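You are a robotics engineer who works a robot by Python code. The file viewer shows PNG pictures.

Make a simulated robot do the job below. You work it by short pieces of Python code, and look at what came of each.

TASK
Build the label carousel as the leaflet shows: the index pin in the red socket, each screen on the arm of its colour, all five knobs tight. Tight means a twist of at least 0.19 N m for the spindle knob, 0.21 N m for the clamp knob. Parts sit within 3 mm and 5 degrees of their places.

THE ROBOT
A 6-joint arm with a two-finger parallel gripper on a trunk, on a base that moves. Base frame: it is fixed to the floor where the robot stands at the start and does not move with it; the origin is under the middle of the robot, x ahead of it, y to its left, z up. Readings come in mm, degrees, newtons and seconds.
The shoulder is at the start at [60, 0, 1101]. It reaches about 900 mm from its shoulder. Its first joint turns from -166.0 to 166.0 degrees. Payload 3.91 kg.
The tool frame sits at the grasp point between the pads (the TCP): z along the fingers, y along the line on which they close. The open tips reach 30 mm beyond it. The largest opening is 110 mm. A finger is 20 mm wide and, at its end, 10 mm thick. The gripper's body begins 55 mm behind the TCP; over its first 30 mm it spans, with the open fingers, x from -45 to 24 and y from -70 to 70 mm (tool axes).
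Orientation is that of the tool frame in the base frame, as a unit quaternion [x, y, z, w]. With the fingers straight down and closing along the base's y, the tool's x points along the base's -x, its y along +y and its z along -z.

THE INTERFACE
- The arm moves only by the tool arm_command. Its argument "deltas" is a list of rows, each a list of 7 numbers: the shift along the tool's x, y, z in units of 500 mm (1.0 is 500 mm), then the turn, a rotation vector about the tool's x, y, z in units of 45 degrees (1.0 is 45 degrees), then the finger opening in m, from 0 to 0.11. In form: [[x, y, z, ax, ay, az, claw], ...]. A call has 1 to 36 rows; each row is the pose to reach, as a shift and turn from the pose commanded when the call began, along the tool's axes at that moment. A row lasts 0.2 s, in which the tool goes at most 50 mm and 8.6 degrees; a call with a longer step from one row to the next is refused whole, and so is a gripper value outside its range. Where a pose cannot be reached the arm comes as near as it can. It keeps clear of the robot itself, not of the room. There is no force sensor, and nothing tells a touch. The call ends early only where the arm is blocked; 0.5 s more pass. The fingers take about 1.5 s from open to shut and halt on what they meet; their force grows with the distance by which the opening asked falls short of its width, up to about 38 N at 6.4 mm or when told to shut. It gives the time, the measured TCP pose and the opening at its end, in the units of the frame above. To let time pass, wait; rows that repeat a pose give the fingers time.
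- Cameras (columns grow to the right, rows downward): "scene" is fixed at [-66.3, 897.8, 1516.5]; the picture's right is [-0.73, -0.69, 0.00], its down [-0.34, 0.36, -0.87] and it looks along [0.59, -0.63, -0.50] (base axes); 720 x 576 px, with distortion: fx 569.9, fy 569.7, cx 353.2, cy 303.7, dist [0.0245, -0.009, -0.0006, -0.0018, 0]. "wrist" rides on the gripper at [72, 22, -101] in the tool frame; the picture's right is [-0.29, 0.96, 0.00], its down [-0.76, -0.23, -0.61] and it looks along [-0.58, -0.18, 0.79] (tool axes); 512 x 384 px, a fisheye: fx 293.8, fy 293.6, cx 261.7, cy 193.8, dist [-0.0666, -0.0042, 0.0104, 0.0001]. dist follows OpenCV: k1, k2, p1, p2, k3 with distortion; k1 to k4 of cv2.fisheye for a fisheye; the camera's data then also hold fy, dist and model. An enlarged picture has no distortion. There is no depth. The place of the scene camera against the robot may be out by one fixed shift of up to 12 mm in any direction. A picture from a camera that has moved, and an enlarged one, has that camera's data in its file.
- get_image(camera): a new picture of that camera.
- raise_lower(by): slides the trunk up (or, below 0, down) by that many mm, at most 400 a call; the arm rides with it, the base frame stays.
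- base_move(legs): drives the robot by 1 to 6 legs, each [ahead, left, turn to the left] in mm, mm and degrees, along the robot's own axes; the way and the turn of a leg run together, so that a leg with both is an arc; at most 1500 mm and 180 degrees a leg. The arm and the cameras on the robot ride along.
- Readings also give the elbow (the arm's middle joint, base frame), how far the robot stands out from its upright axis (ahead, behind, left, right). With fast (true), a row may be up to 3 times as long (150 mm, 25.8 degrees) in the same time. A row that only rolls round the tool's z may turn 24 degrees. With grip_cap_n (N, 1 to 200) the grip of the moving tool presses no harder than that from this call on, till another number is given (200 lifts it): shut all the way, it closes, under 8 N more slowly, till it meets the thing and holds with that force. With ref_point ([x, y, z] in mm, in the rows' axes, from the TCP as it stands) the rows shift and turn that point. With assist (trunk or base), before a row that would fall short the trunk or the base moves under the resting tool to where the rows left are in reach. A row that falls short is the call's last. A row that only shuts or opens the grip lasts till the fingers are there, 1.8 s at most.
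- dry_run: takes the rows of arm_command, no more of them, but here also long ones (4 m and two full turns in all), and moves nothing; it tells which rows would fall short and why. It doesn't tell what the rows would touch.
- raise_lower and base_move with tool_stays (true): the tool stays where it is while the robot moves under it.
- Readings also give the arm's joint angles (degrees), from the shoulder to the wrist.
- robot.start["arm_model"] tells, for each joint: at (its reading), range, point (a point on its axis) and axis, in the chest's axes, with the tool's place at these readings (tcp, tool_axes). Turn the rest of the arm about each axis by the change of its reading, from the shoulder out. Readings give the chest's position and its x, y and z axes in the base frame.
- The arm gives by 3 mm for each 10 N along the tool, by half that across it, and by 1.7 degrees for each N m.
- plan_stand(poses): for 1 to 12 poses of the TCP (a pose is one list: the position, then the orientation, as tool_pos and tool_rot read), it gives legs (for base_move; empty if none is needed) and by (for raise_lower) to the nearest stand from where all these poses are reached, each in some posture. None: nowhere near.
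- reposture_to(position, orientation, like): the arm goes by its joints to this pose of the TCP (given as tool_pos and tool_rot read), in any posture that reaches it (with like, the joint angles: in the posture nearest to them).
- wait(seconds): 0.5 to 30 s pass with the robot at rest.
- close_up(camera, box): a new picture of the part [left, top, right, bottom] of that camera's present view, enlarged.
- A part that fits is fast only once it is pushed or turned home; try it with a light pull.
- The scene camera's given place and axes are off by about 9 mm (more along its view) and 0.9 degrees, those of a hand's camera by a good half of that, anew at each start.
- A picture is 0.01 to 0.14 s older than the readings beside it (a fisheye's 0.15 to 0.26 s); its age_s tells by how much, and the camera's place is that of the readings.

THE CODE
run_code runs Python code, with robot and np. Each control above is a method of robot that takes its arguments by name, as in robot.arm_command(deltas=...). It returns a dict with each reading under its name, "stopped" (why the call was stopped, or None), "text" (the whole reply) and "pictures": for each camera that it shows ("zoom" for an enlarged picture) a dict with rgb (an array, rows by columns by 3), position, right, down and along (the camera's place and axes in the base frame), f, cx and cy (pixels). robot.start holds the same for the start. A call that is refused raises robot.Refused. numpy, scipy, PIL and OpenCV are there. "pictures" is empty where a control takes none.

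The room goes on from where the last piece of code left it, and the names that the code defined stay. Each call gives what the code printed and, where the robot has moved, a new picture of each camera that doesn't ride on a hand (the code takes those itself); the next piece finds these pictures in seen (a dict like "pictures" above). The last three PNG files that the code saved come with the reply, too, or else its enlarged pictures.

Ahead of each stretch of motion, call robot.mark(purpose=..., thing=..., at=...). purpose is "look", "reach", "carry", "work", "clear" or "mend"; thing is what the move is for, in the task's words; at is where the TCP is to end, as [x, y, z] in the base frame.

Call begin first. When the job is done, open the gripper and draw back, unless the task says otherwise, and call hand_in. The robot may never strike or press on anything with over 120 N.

Request:
begin()

```text
The code runs in /workdir/runs/start0.
clock: 0.0
tool_pos: [332.4, -122.4, 1250.9]
tool_rot: [0.0, 1.0, 0.0, 0.0]
finger_gap: 110.1
joint angles: [24.2, -1.4, 0.0, 87.8, 0.0, 93.6, -24.2]
elbow: [23.3, 18.2, 1462.6]
trunk travel left (down, up): [-541.0, 49.0]
robot x, y, heading: [0.6, 3.7, 0.0]
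stands out: [383.0, 296.0, 296.0, 296.0]
chest position: [-0.1, -0.3, 1100.7]
chest axes: [[1.0, 0.0, -0.0001], [0.0, 1.0, -0.0003], [0.0001, 0.0003, 1.0]]
at 0 s; pictures: scene
```

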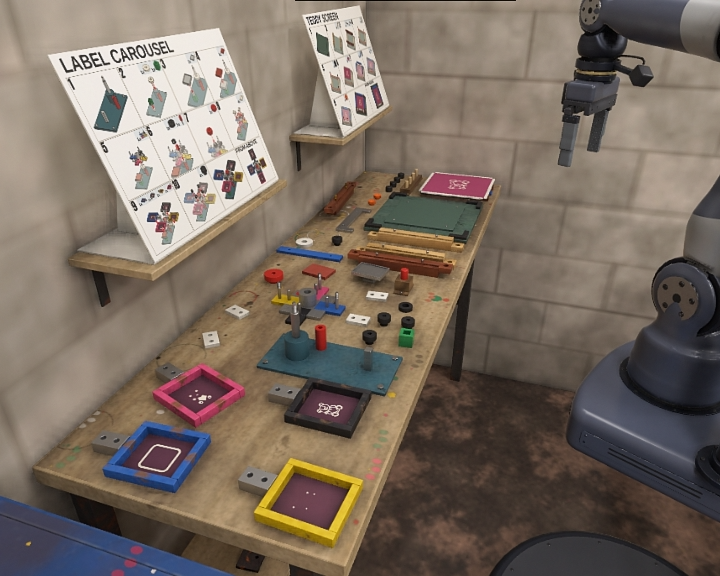

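```python
import cv2, json
from PIL import Image
print(robot.start.keys())
print(robot.start['text'])
print(robot.start['arm_model'])
p=robot.start['pictures']['scene']
print({k:v for k,v in p.items() if k!='rgb'})
def save(pic,name):
    Image.fromarray(pic['rgb']).save(name)
r=robot.close_up(camera='scene',box=[40,20,300,270])
print(r['text']); print({k:v for k,v in r['pictures']['zoom'].items() if k!='rgb'}, r['pictures']['zoom']['rgb'].shape)
save(r['pictures']['zoom'],'a.png')
r=robot.close_up(camera='scene',box=[230,220,450,400]); save(r['pictures']['zoom'],'b.png')
r=robot.close_up(camera='scene',box=[70,320,410,576]); save(r['pictures']['zoom'],'c.png')
```

```text
dict_keys(['stopped', 'text', 'clock', 'tool_pos', 'tool_rot', 'finger_gap', 'joint angles', 'elbow', 'trunk travel left (down, up)', 'robot x, y, heading', 'stands out', 'chest position', 'chest axes', 'pictures', 'arm_model'])
clock: 0.0
tool_pos: [332.4, -122.4, 1250.9]
tool_rot: [0.0, 1.0, 0.0, 0.0]
finger_gap: 110.1
joint angles: [24.2, -1.4, 0.0, 87.8, 0.0, 93.6, -24.2]
elbow: [23.3, 18.2, 1462.6]
trunk travel left (down, up): [-541.0, 49.0]
robot x, y, heading: [0.6, 3.7, 0.0]
stands out: [383.0, 296.0, 296.0, 296.0]
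chest position: [-0.1, -0.3, 1100.7]
chest axes: [[1.0, 0.0, -0.0001], [0.0, 1.0, -0.0003], [0.0001, 0.0003, 1.0]]
{'at': [24.16, -1.44, 0.0, 87.81, -0.01, 93.64, -24.16], 'range': [[-164.0, 164.0], [-84.0, 118.0], [0.0, 0.0], [2.0, 152.0], [-164.0, 164.0], [-115.0, 115.0], [-172.0, 172.0]], 'point': [[59.9, -0.3, -165.5], [59.9, -0.3, 0.2], [57.4, 0.8, 109.3], [24.2, 15.6, 363.3], [123.8, -29.1, 340.2], [331.8, -122.4, 354.6], [331.9, -122.4, 284.6]], 'axis': [[0.0001, 0.0003, -1.0], [0.4093, 0.9124, 0.0003], [0.0, 0.0, 0.0], [0.4093, 0.9124, 0.0003], [0.9105, -0.4085, 0.0634], [0.4093, 0.9124, 0.0002], [0.0, 0.0002, -1.0]], 'slides': [False, False, False, False, False, False, False], 'tcp': [331.9, -122.4, 149.6], 'tool_axes': [[-1.0, 0.0, 0.0], [0.0, 1.0, 0.0002], [0.0, 0.0002, -1.0]]}
{'position': array([ -66.3,  897.8, 1516.5]), 'right': array([-0.7285, -0.685 ,  0.    ]), 'down': array([-0.3416,  0.3633, -0.8668]), 'along': array([ 0.5938, -0.6315, -0.4987]), 'f': 569.9, 'cx': 353.2, 'cy': 303.7, 'fy': 569.7, 'dist': array([ 0.0245, -0.009 , -0.0006, -0.0018,  0.    ]), 'model': 'radial', 'age_s': 0.109}
2.33 times; it has an f, cx and cy of its own
{'position': array([ -66.3,  897.8, 1516.5]), 'right': array([-0.7285, -0.685 ,  0.    ]), 'down': array([-0.3416,  0.3633, -0.8668]), 'along': array([ 0.5938, -0.6315, -0.4987]), 'f': 1326.6, 'cx': 782.1, 'cy': 656.0, 'age_s': 0.109} (579, 720, 3)
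at 0 s; pictures: a.png, b.png, c.png
```

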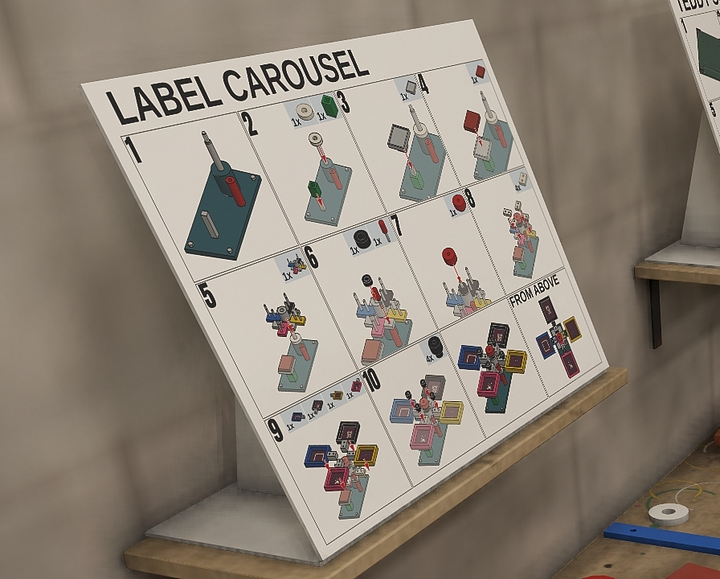

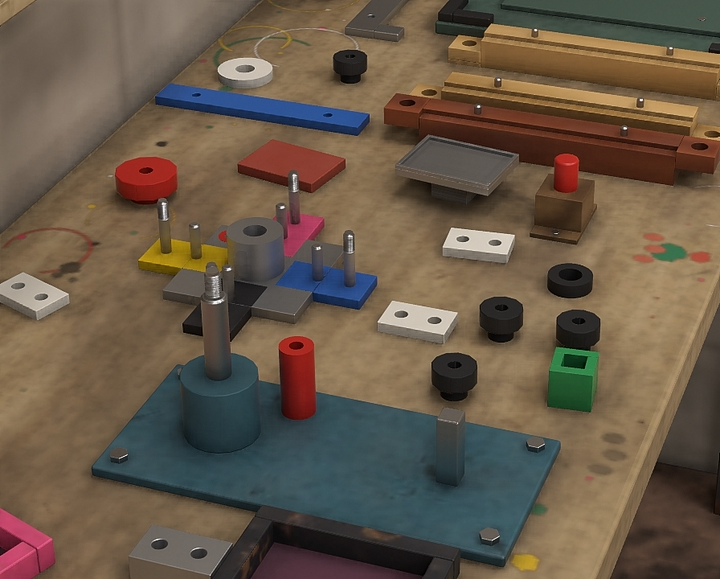

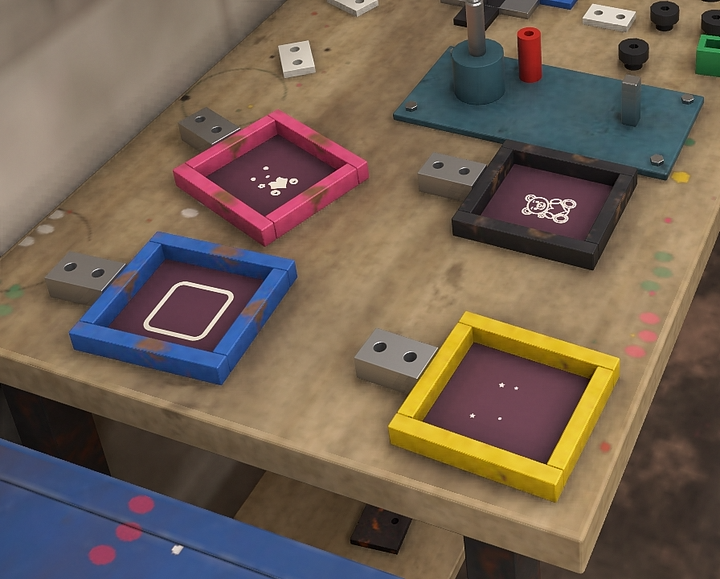

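```python
def zoom(box,name=None,cam='scene'):
    r=robot.close_up(camera=cam,box=box); z=r['pictures']['zoom']
    if name: save(z,name)
    return z
z=zoom([70,50,190,146],'a.png')
z=zoom([150,40,270,136],'b.png')
z=zoom([100,110,220,206],'c.png')
```

```text
at 0 s; pictures: a.png, b.png, c.png
```

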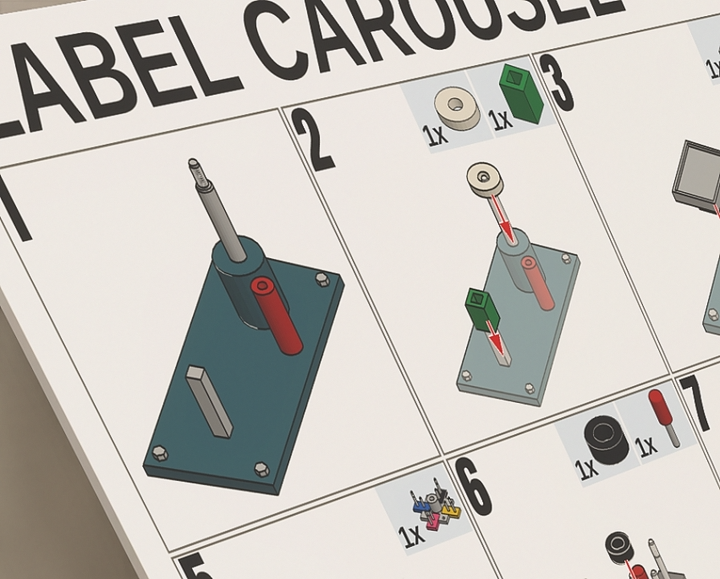

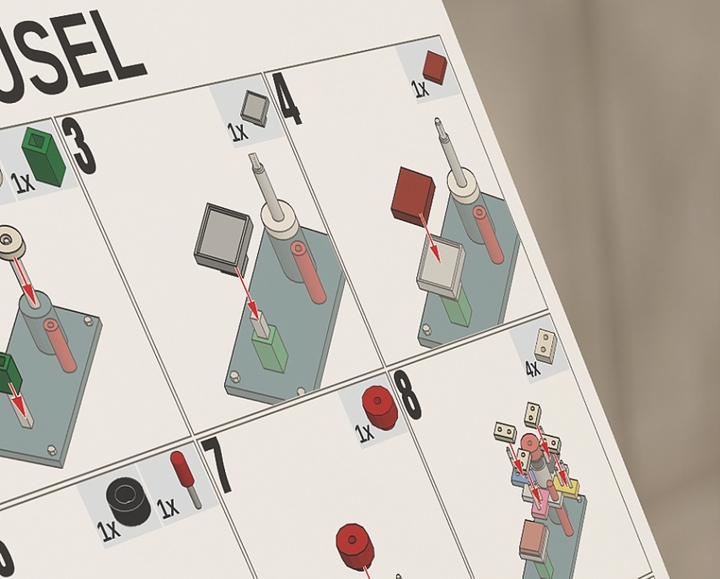

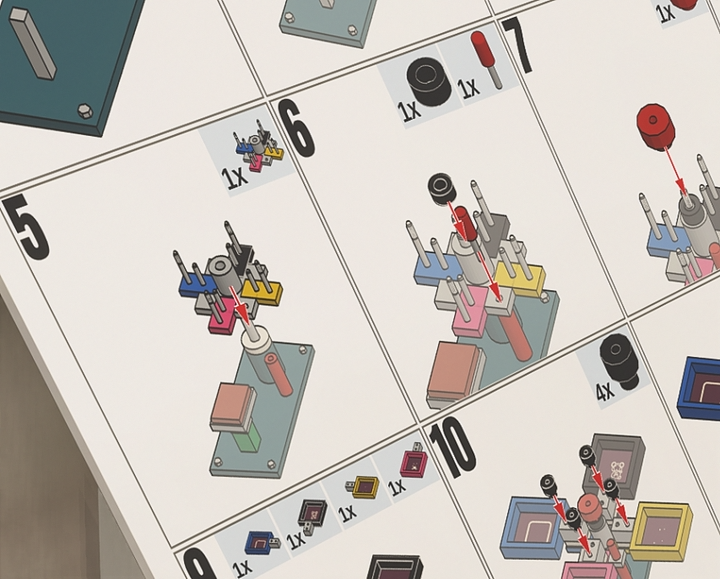

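```python
z=zoom([170,95,290,191],'a.png')
z=zoom([125,165,245,261],'b.png')
z=zoom([190,130,290,210],'c.png')
```

```text
at 0 s; pictures: a.png, b.png, c.png
```

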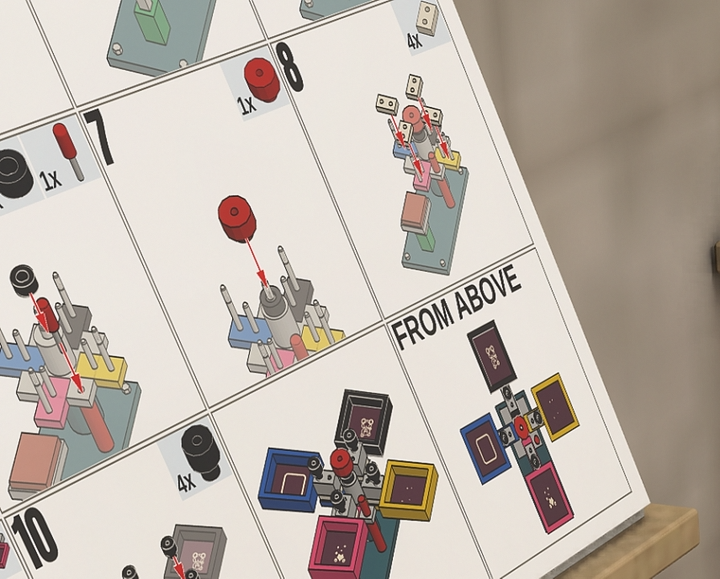

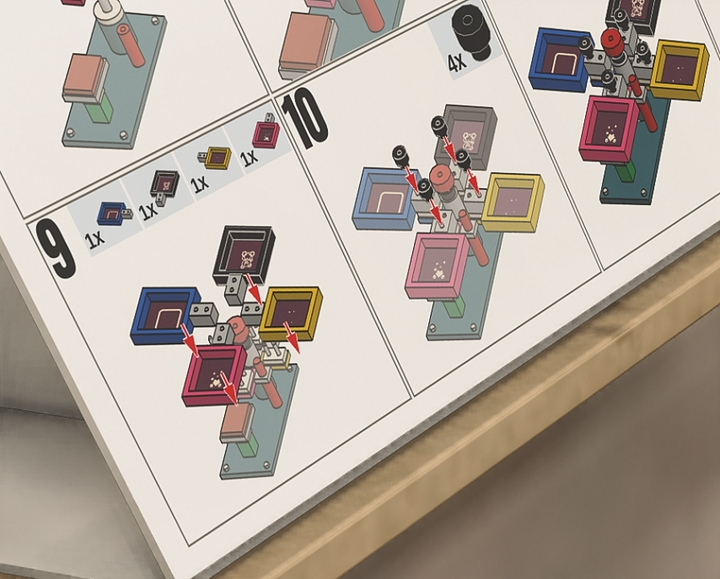

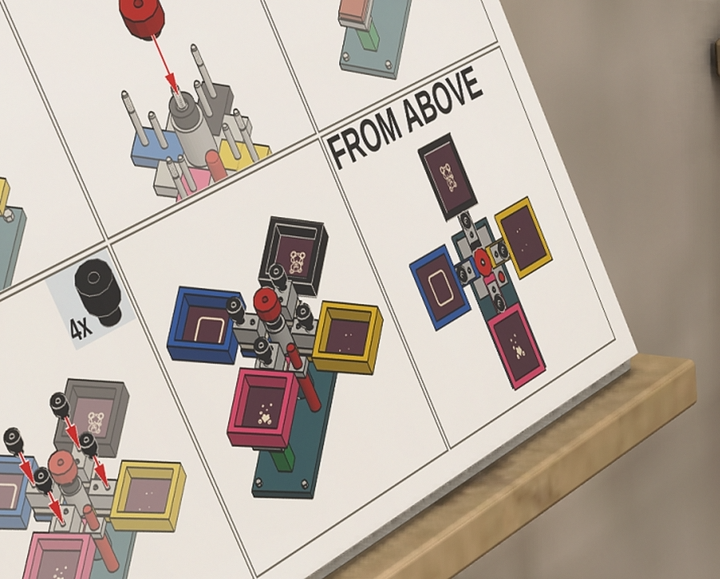

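```python
z=zoom([255,255,375,351],'a.png')
z=zoom([330,255,450,351],'b.png')
z=zoom([255,205,375,301],'c.png')
```

```text
at 0 s; pictures: a.png, b.png, c.png
```

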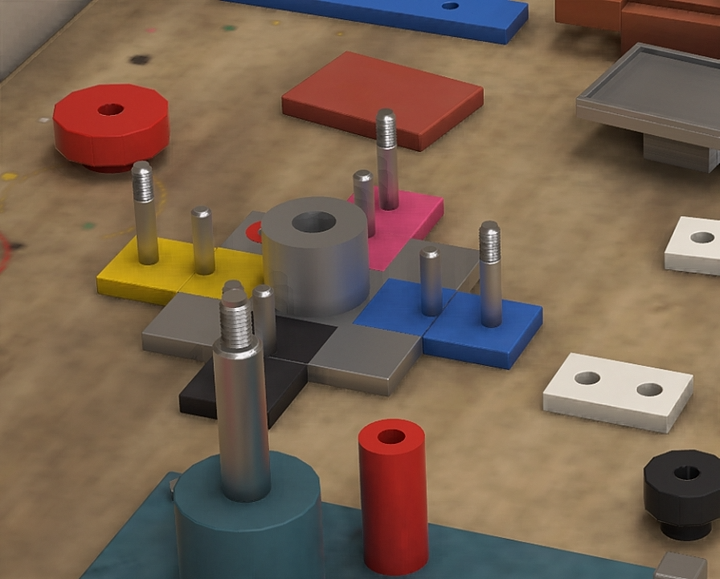

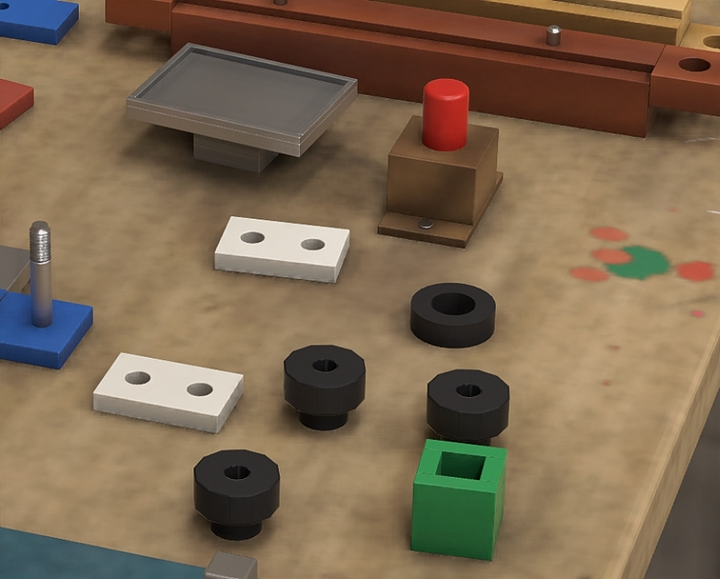

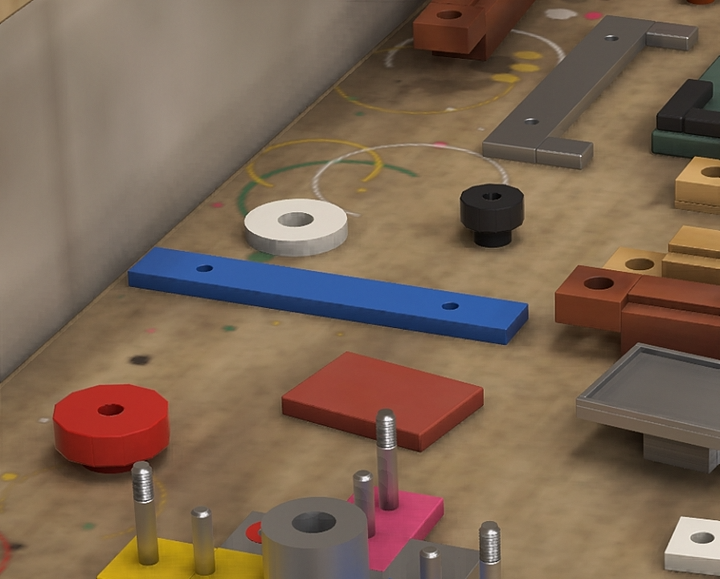

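```python
z=zoom([310,155,510,290],'a.png')
z=zoom([150,290,290,400],'b.png')
r=robot.get_image(camera='wrist'); w=r['pictures']['wrist']; print({k:v for k,v in w.items() if k!='rgb'})
Image.fromarray(w['rgb']).resize((1024,768),Image.LANCZOS).save('c.png')
```

```text
{'position': array([ 259.4, -101.3, 1353.5]), 'right': array([ 2.899e-01,  9.571e-01, -1.000e-04]), 'down': array([ 0.7595, -0.23  ,  0.6085]), 'along': array([ 0.5824, -0.1764, -0.7935]), 'f': 293.8, 'cx': 261.7, 'cy': 193.8, 'fy': 293.6, 'dist': array([-0.0666, -0.0042,  0.0104,  0.0001]), 'model': 'fisheye', 'age_s': 0.221}
at 0 s; pictures: a.png, b.png, c.png
```

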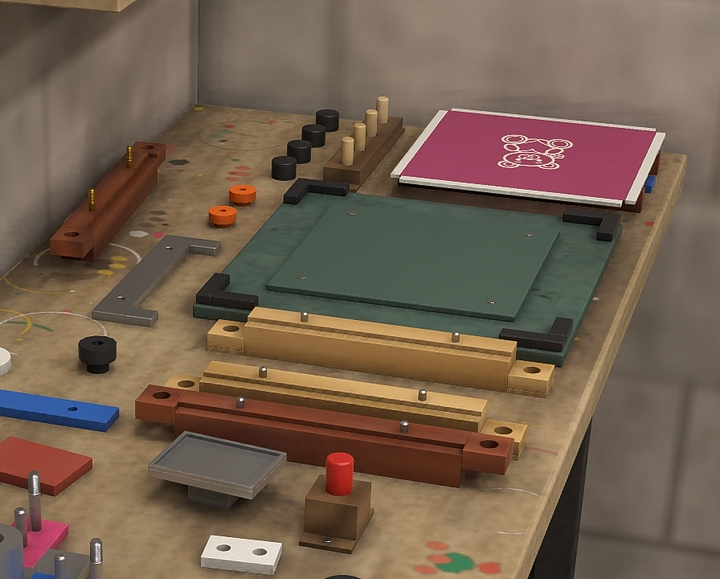

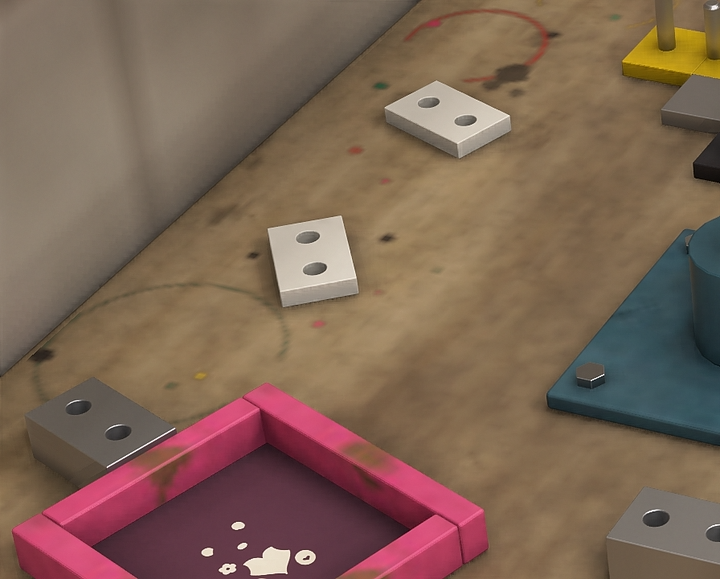

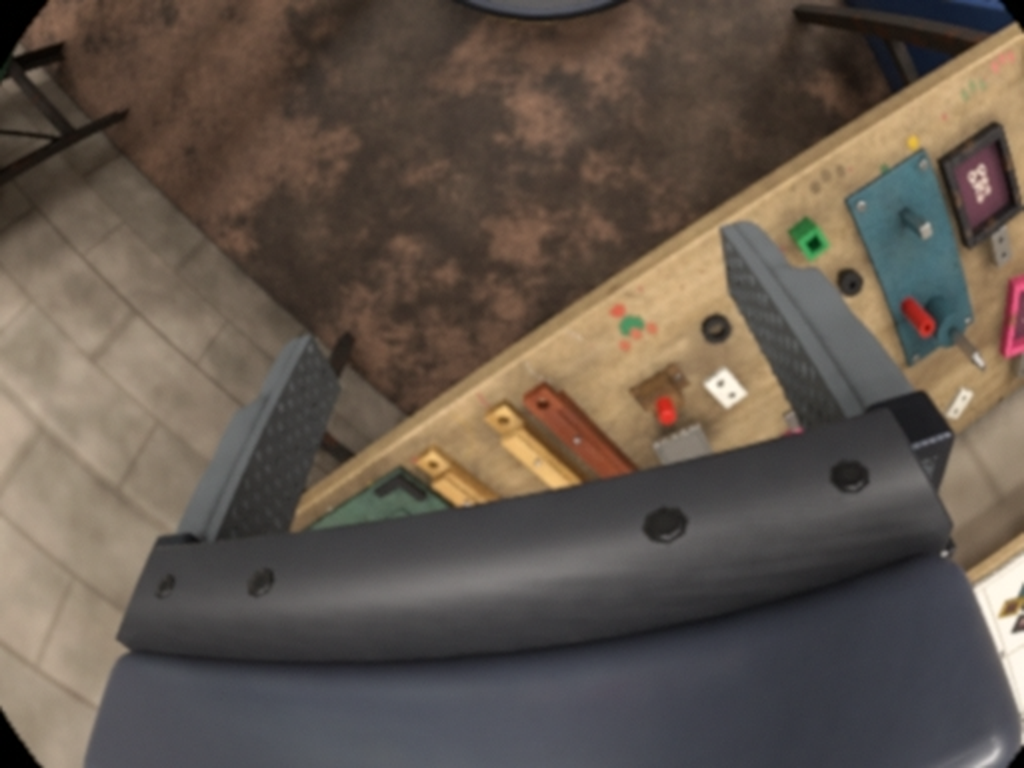

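```python
from scipy.spatial.transform import Rotation as Rot
from PIL import ImageDraw
def camR(p): return np.array([p['right'],p['down'],p['along']],float).T
def ray(p,u,v):
    fy=p.get('fy',p['f']); 
    K=np.array([[p['f'],0,p['cx']],[0,fy,p['cy']],[0,0,1.]])
    pt=np.array([[[u,v]]],float)
    m=p.get('model')
    if m=='fisheye': q=cv2.fisheye.undistortPoints(pt,K,np.array(p['dist'],float))[0,0]
    elif m=='radial': q=cv2.undistortPoints(pt,K,np.array(p['dist'],float))[0,0]
    else: q=np.array([(u-p['cx'])/p['f'],(v-p['cy'])/fy])
    d=camR(p)@np.array([q[0],q[1],1.]); return d/np.linalg.norm(d)
def proj(p,X):
    X=np.atleast_2d(np.array(X,float)); c=(X-p['position'])@camR(p)
    fy=p.get('fy',p['f']); K=np.array([[p['f'],0,p['cx']],[0,fy,p['cy']],[0,0,1.]])
    m=p.get('model')
    if m=='fisheye': o=cv2.fisheye.projectPoints(c[None],np.zeros(3),np.zeros(3),K,np.array(p['dist'],float))[0][0]
    elif m=='radial': o=cv2.projectPoints(c,np.zeros(3),np.zeros(3),K,np.array(p['dist'],float))[0][:,0]
    else: o=np.c_[p['f']*c[:,0]/c[:,2]+p['cx'],fy*c[:,1]/c[:,2]+p['cy']]
    return o
def onz(p,u,v,z):
    d=ray(p,u,v); return p['position']+d*(z-p['position'][2])/d[2]
def tri(obs):
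    A=np.zeros((3,3));b=np.zeros(3)
    for p,u,v in obs:
        d=ray(p,u,v);M=np.eye(3)-np.outer(d,d);A+=M;b+=M@p['position']
    X=np.linalg.solve(A,b)
    res=[np.linalg.norm(np.cross(X-p['position'],ray(p,u,v))) for p,u,v in obs]
    return X.round(1),np.round(res,1)
def info(p): return {k:v for k,v in p.items() if k!='rgb'}
S0=robot.get_image(camera='scene')['pictures']['scene']
W0=w
wz1=zoom([390,50,512,200],'a.png','wrist'); print(info(wz1),wz1['rgb'].shape)
wz2=zoom([290,130,410,240],'b.png','wrist'); print(info(wz2))
sz1=zoom([245,290,410,410],'c.png'); print(info(sz1))
```

```text
{'position': array([ 259.4, -101.3, 1353.5]), 'right': array([ 2.899e-01,  9.571e-01, -1.000e-04]), 'down': array([ 0.7595, -0.23  ,  0.6085]), 'along': array([ 0.5824, -0.1764, -0.7935]), 'f': 492.9, 'cx': -233.9, 'cy': 462.5, 'age_s': 0.221} (512, 512, 3)
{'position': array([ 259.4, -101.3, 1353.5]), 'right': array([ 2.899e-01,  9.571e-01, -1.000e-04]), 'down': array([ 0.7595, -0.23  ,  0.6085]), 'along': array([ 0.5824, -0.1764, -0.7935]), 'f': 1064.2, 'cx': -102.9, 'cy': 293.2, 'age_s': 0.221}
{'position': array([ -66.3,  897.8, 1516.5]), 'right': array([-0.7285, -0.685 ,  0.    ]), 'down': array([-0.3416,  0.3633, -0.8668]), 'along': array([ 0.5938, -0.6315, -0.4987]), 'f': 2491.1, 'cx': 471.8, 'cy': 86.9, 'age_s': 0.109}
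at 0 s; pictures: a.png, b.png, c.png
```

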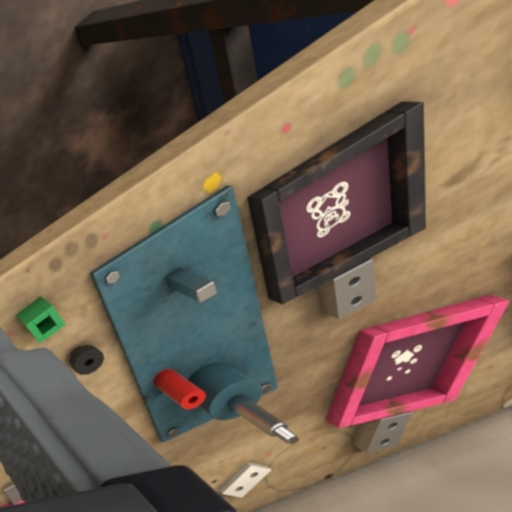

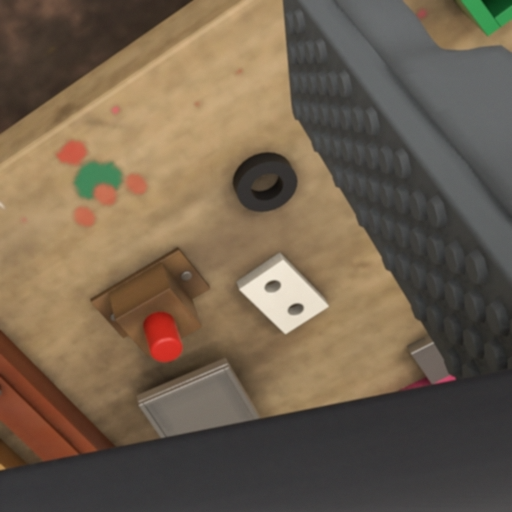

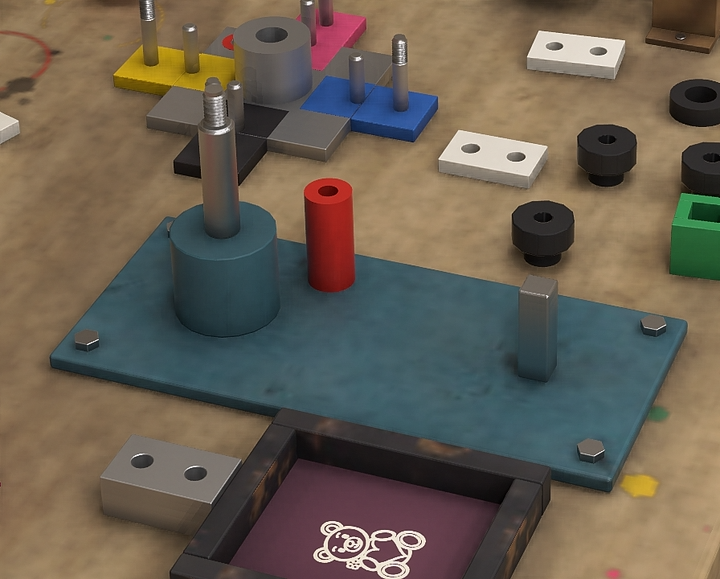

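```python
pairs={'boltFL':((590,447),(223,208)),'boltFR':((653,322),(112,276)),'boltBL':((86,337),(266,387)),
'post':((538,286),(205,291)),'socket':((328,190),(194,399)),'spindle':((213,83),(293,440)),
'yellowspot':((640,485),(212,182)),'holeA':((142,461),(356,300)),'holeB':((195,473),(354,281)),'knob':((543,216),(89,361))}
for k,(a,b) in pairs.items(): print(k,*tri([(sz1,*a),(wz1,*b)]))
print(tri([(sz1,553,45),(wz2,296,309)]),tri([(sz1,598,51),(wz2,273,286)]))
```

```text
boltFL [461.8 262.9 868.2] [1.3 1.3]
boltFR [498.5 176.  868.1] [2.5 2.5]
boltBL [678.6 355.4 866.1] [1.1 1.1]
post [516.7 234.4 908.6] [2. 2.]
socket [634.4 246.3 911.9] [1.6 1.6]
spindle [654.8 292.6 978.2] [2.5 2.5]
yellowspot [439.9 256.5 856.9] [0.8 0.8]
holeA [586.  401.6 874.8] [0.2 0.2]
holeB [564.  392.1 875.1] [0.2 0.2]
knob [581.2 157.5 878.6] [2.9 2.9]
(array([703.4,  11.6, 863.9]), array([4.3, 4.3])) (array([ 6.816e+02, -1.000e-01,  8.641e+02]), array([4., 4.]))
at 0 s; pictures: none, as the robot has not moved
```

```python
def ortho(p,z,x0,x1,y0,y1,s):
    # picture: up = +x, left = +y
    H=int((x1-x0)*s);W=int((y1-y0)*s)
    xs=x1-(np.arange(H)+.5)/s; ys=y1-(np.arange(W)+.5)/s
    X=np.stack([np.repeat(xs,W),np.tile(ys,H),np.full(H*W,z)],1)
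    uv=proj(p,X).reshape(H,W,2).astype(np.float32)
    return cv2.remap(p['rgb'],uv[...,0],uv[...,1],cv2.INTER_CUBIC)
def grid(im,x0,x1,y0,y1,s,step=100):
    im=im.copy()
    for x in np.arange(np.ceil(x0/step)*step,x1,step):
        r=int((x1-x)*s); cv2.line(im,(0,r),(im.shape[1],r),(255,255,255),1); cv2.putText(im,'x%d'%x,(2,r-2),0,0.45,(255,255,0),1)
    for y in np.arange(np.ceil(y0/step)*step,y1,step):
        c=int((y1-y)*s); cv2.line(im,(c,0),(c,im.shape[0]),(255,255,255),1); cv2.putText(im,'y%d'%y,(c+2,12),0,0.45,(255,255,0),1)
    return im
a=(200,1200,-400,900,0.9)
Image.fromarray(grid(ortho(S0,860,*a),*a)).save('a.png')
for k,(u,v,z) in dict(washer=(304,240,864),knob4=(337,238,880),pad=(319,270,864),tray=(371,270,880),pin=(404,271,910),spk=(273,273,880),hub=(307,292,890),ring=(405,305,868),k1=(384,316,880),k2=(408,320,880),k3=(369,333,880),green=(407,332,888),sp1=(377,295,864),sp2=(358,319,864),sp3=(237,311,864),sp4=(210,338,864)).items():
    print(k,onz(S0,u,v,z).round(0))
```

```text
washer [1062.  -98.  864.]
knob4 [ 977. -146.  880.]
pad [893.   5. 864.]
tray [775. -62. 880.]
pin [675. -66. 910.]
spk [940. 117. 880.]
hub [793. 138. 890.]
ring [616.   0. 868.]
k1 [607.  85. 880.]
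k2 [559.  63. 880.]
k3 [585. 158. 880.]
green [523. 111. 888.]
sp1 [698.   3. 864.]
sp2 [657. 113. 864.]
sp3 [878. 274. 864.]
sp4 [829. 379. 864.]
at 0 s; pictures: a.png
```

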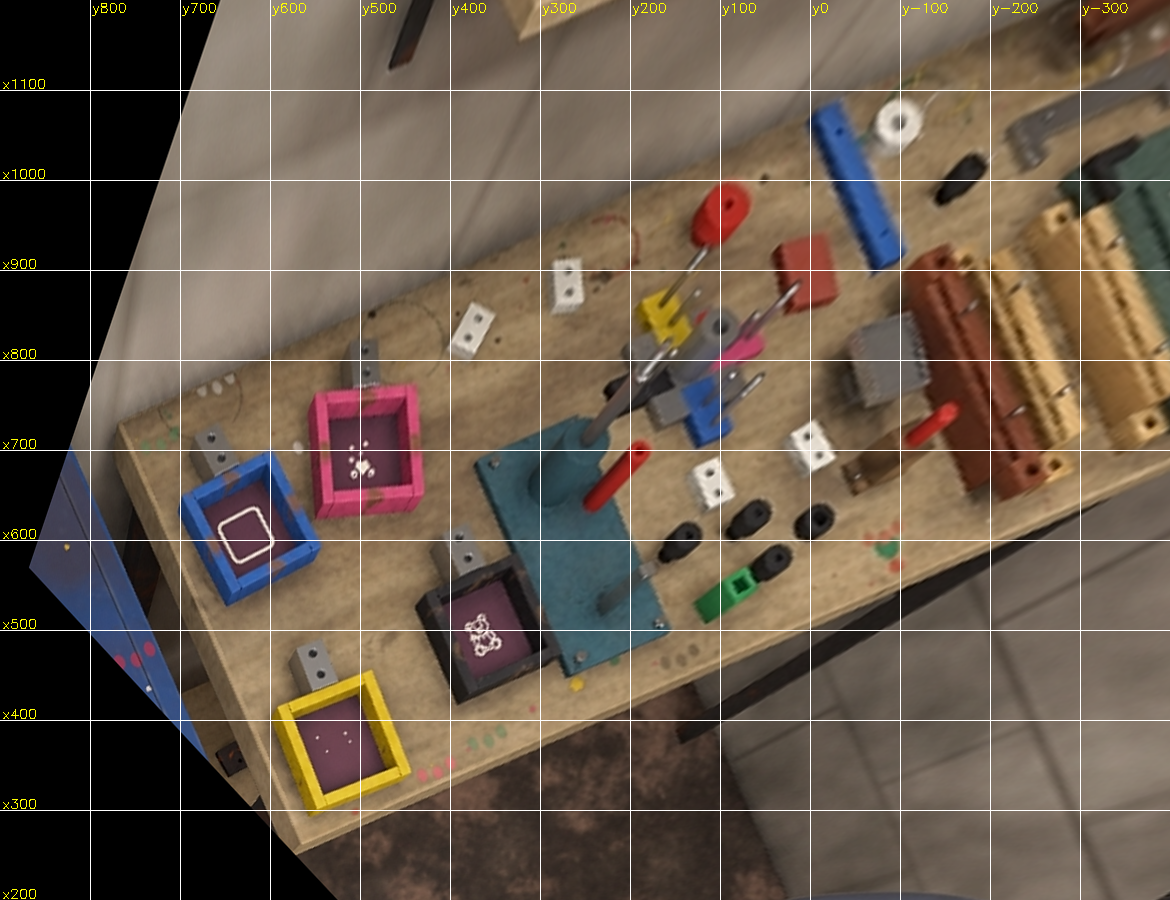

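```python
TH=np.radians(23.1); U=np.array([np.cos(TH),np.sin(TH),0]); V=np.array([-np.sin(TH),np.cos(TH),0]); Z=np.array([0,0,1.])
def uv(X): X=np.array(X,float); return np.array([X@U,X@V,X[2]]).round(1)
def xyz(u,v,z): return u*U+v*V+z*Z
def onplane(p,u,v,n,c):
    d=ray(p,u,v); return p['position']+d*(c-p['position']@n)/(d@n)
for k,q in dict(fl=(349,570),bl=(33,467),fr=(501,186),br=(366,171)).items(): print(k,uv(onz(S0,*q,857)))
for c in (985,1000):
    print('shelf back',uv(onplane(S0,70,258,U,c)), 'shelf2 back',uv(onplane(S0,290,136,U,c)))
z=zoom([380,300,720,576],'a.png'); za=z
z=zoom([0,430,400,576],'b.png'); zb=z
z=zoom([0,0,256,192],'c.png','wrist'); zc=z
```

```text
fl [455.7 418.  857. ]
bl [974.1 418.4 857. ]
fr [  478.  -1208.1   857. ]
br [  995.3 -1213.4   857. ]
shelf back [ 985.   241.7 1131.6] shelf2 back [ 985.  -548.5 1141.8]
shelf back [1000.   228.5 1123.3] shelf2 back [1000.  -578.7 1133.7]
at 0 s; pictures: a.png, b.png, c.png
```

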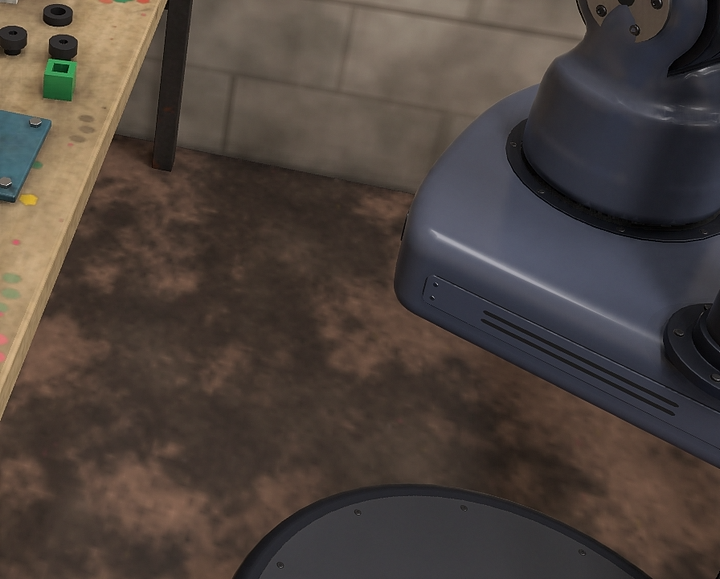

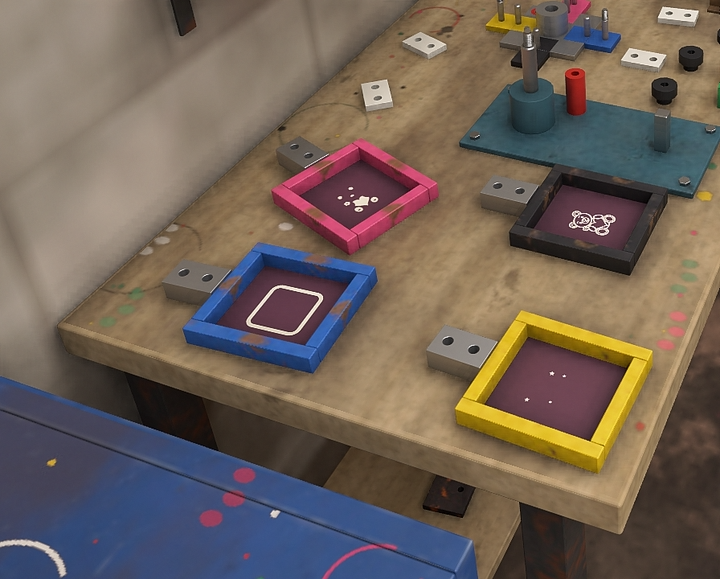

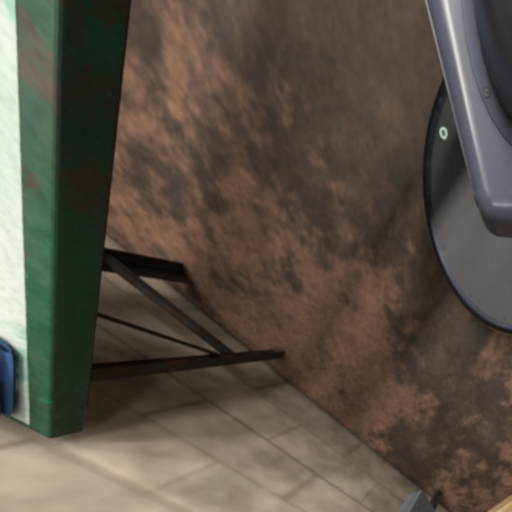

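```python
for zz in (1120,1135): print('shelf front',uv(onz(S0,155,265,zz)),uv(onz(S0,287,180,zz)),'shelf2',uv(onz(S0,341,139,zz)),uv(onz(S0,392,107,zz)))
for zz in (150,250,350,450): print('low shelf',zz,uv(onz(zb,520,530,zz)),uv(onz(zb,492,578,zz)),uv(onz(zb,352,446,zz)))
print('leg',uv(onz(S0,456,380,0)))
for zz in (150,200,250,300): print('disc',zz,[np.round(np.hypot(*onz(za,*q,zz)[:2])) for q in ((235,577),(300,510),(410,486),(540,510),(645,577))])
for yy in (100,130,160): print('carriage',yy,onplane(za,400,300,np.array([0,1,0]),yy).round(),onplane(za,719,465,np.array([0,1,0]),yy).round())
print('blue table', uv(onz(zb,475,540,857)),uv(onz(zb,0,377,857)), uv(onz(zb,475,540,1000)))
print('leaflet top', uv(onplane(S0,48,55,V,210)),uv(onplane(S0,153,263,V,225)))
AM=robot.start['arm_model']
JI=[0,1,3,4,5,6]
def fk(q,allpts=False):
    # chest frame
    T=np.eye(4); pts=[]
    for i in range(7):
        if i==2: continue
        a=np.array(AM['axis'][i]);a=a/np.linalg.norm(a);p=np.array(AM['point'][i])
        pts.append(T[:3,:3]@p+T[:3,3])
        R=Rot.from_rotvec(a*np.radians(q[i]-AM['at'][i])).as_matrix()
        M=np.eye(4);M[:3,:3]=R;M[:3,3]=p-R@p;T=T@M
    P=T[:3,:3]@np.array(AM['tcp'])+T[:3,3]; R=T[:3,:3]@np.array(AM['tool_axes']).T
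    return (P,R,pts) if allpts else (P,R)
print(fk(AM['at']))
print(robot.plan_stand(poses=[[1062,-98,880,0,1,0,0],[655,293,1000,0,1,0,0],[610,620,880,0,1,0,0]])['text'])
```

```text
shelf front [ 863.3  197.5 1120. ] [ 857.9 -264.5 1120. ] shelf2 [ 877.6 -648.9 1120. ] [  872.1 -1123.6  1120. ]
shelf front [ 841.6  222.3 1135. ] [ 836.5 -222.3 1135. ] shelf2 [ 855.4 -592.2 1135. ] [  850.2 -1048.9  1135. ]
low shelf 150 [767.6  32.  150. ] [772.4 110.7 150. ] [1075.2   -7.2  150. ]
low shelf 250 [732.7  92.  250. ] [737.2 164.9 250. ] [1017.8   55.7  250. ]
low shelf 350 [697.8 152.  350. ] [702.  219.1 350. ] [960.4 118.6 350. ]
low shelf 450 [663. 212. 450.] [666.8 273.4 450. ] [903.1 181.4 450. ]
leg [  552.9 -1154.3     0. ]
disc 150 [np.float64(322.0), np.float64(358.0), np.float64(386.0), np.float64(406.0), np.float64(393.0)]
disc 200 [np.float64(306.0), np.float64(328.0), np.float64(343.0), np.float64(359.0), np.float64(346.0)]
disc 250 [np.float64(293.0), np.float64(300.0), np.float64(302.0), np.float64(311.0), np.float64(300.0)]
disc 300 [np.float64(285.0), np.float64(275.0), np.float64(263.0), np.float64(264.0), np.float64(254.0)]
carriage 100 [168. 100. 810.] [-71. 100. 808.]
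carriage 130 [160. 130. 836.] [-70. 130. 834.]
carriage 160 [151. 160. 863.] [-70. 160. 861.]
blue table [546.9 473.6 857. ] [973.4 478.6 857. ] [ 491.5  555.6 1000. ]
leaflet top [ 959.8  210.  1420.3] [ 842.2  225.  1139.5]
(array([ 331.9, -122.4,  149.6]), array([[-1.e+00,  0.e+00,  0.e+00],
       [ 0.e+00,  1.e+00,  2.e-04],
       [ 0.e+00,  2.e-04, -1.e+00]]))
legs: [[450.0, 75.0, 0.0], [0.0, 0.0, 15.0]]
by: -200.0
at 0 s; pictures: scene
```

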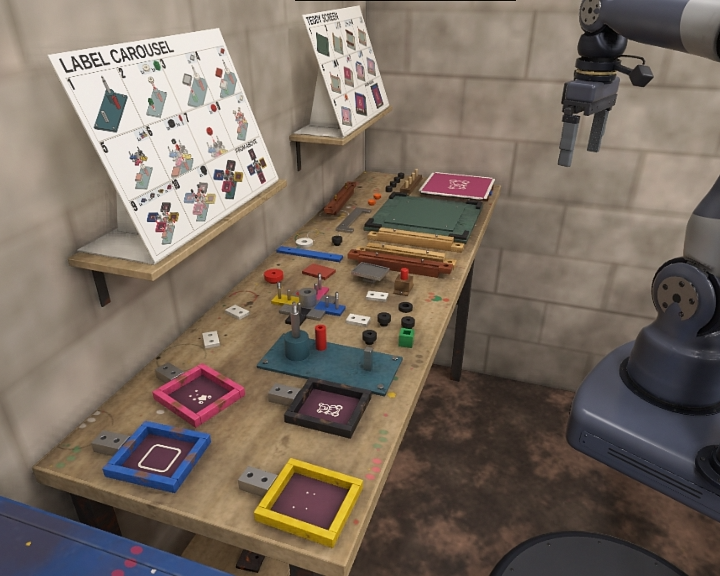

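```python
zh=zoom([500,0,720,176],'a.png')
zf=zoom([520,85,640,181],'b.png')
yv=np.array([0,1,0.])
def mark_pts(p,pts,col=(0,255,0),im=None,r=3):
    im=(p['rgb'] if im is None else im).copy()
    for q in proj(p,pts):
        if np.all(np.abs(q)<1e4): cv2.circle(im,(int(round(q[0])),int(round(q[1]))),r,col,1,cv2.LINE_AA)
    return im
tp=np.array(robot.start['tool_pos']); tR=Rot.from_quat(robot.start['tool_rot']).as_matrix()
pts=[[0,0,0],[10,55,30],[-10,55,30],[10,-55,30],[-10,-55,30],[24,70,-55],[-45,70,-55],[24,-70,-55],[-45,-70,-55],[24,70,-85],[-45,70,-85],[72,22,-101],[0,0,-135],[0,0,-205]]
Image.fromarray(mark_pts(zh,[tp+tR@np.array(q) for q in pts])).save('a.png')
zs=zoom([50,170,310,320],'c.png')
```

```text
at 0 s; pictures: b.png, a.png, c.png
```

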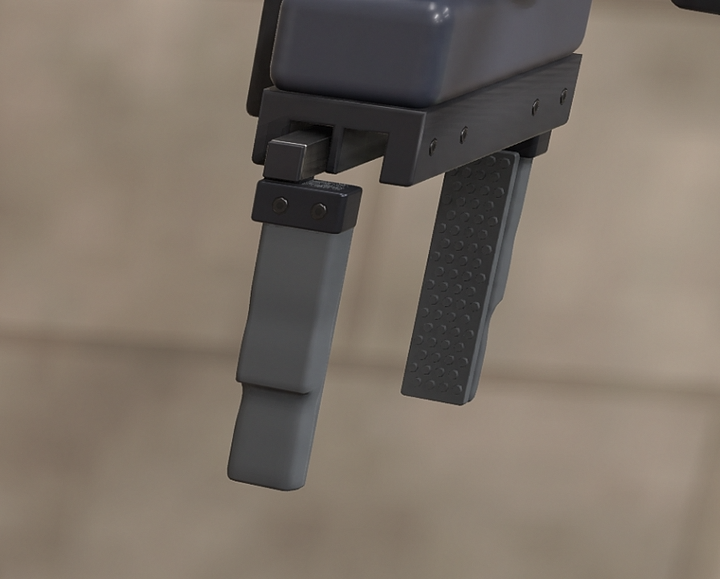

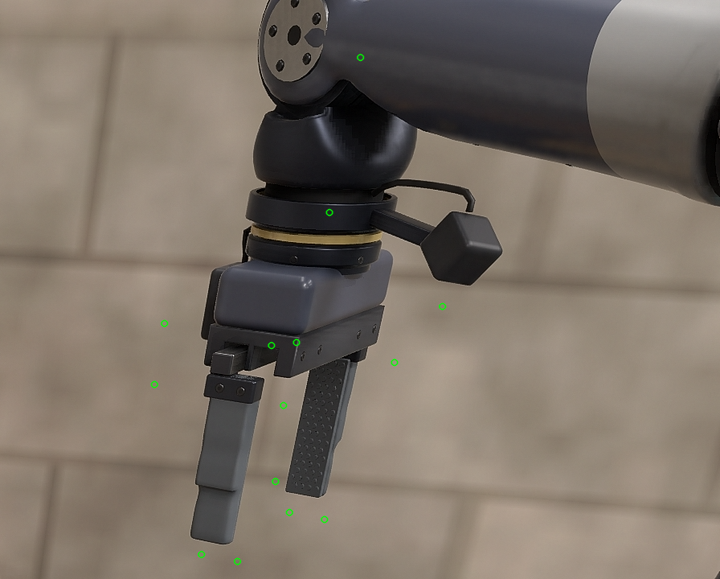

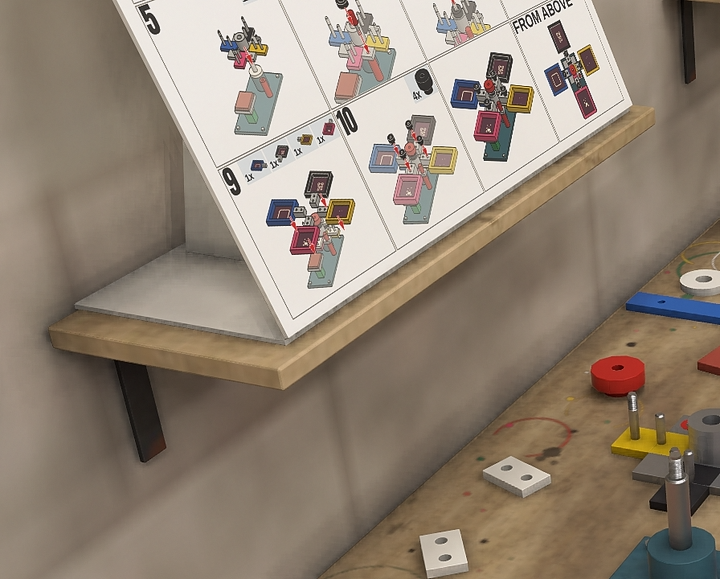

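```python
def tiles(cam,boxes): return [zoom(list(b),None,cam) for b in boxes]
def resample(pics,X,shape):
    out=np.zeros(shape+(3,),np.uint8); best=np.full(shape,-1e9)
    for p in pics:
        q=proj(p,X).reshape(shape+(2,)).astype(np.float32); h,w_=p['rgb'].shape[:2]
        m=np.minimum(np.minimum(q[...,0],w_-1-q[...,0]),np.minimum(q[...,1],h-1-q[...,1]))
        front=((X-p['position'])@p['along']).reshape(shape)>0
        im=cv2.remap(p['rgb'],q[...,0],q[...,1],cv2.INTER_CUBIC); s=(m>best)&(m>0)&front; out[s]=im[s]; best[s]=m[s]
    return out
LT=tiles('scene',[(x,y,x+110,y+88) for x in (40,115,190) for y in (20,85,145,190)])
dirs=[ray(S0,*q) for q in ((48,55),(219,28),(279,180),(153,263))]
k=np.linalg.solve(np.array([dirs[1],-dirs[2],dirs[3]]).T,dirs[0]); C=[S0['position']+1100*d*s for d,s in zip(dirs,[1,*k])]
wv=C[1]-C[0]; hv=C[3]-C[0]; print(np.linalg.norm(wv),np.linalg.norm(hv),wv@hv/np.linalg.norm(wv)/np.linalg.norm(hv),uv(wv),uv(hv))
Wd=2000;Hd=int(Wd*np.linalg.norm(hv)/np.linalg.norm(wv))
a_,b_=np.meshgrid(np.arange(Wd)/Wd,np.arange(Hd)/Hd); X=C[0]+a_.reshape(-1,1)*wv+b_.reshape(-1,1)*hv
L=resample(LT,X,(Hd,Wd))
Image.fromarray(L[150:Hd//2+250,:1050]).save('a.png');Image.fromarray(L[150:Hd//2+300,980:]).save('b.png');Image.fromarray(L[int(Hd*0.66):,:]).save('c.png')
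```

```text
497.8366333091278 361.8023210534037 -0.02864206617559535 [  -3.6 -497.8    5.4] [-130.     7.6 -337.6]
at 0 s; pictures: a.png, b.png, c.png
```

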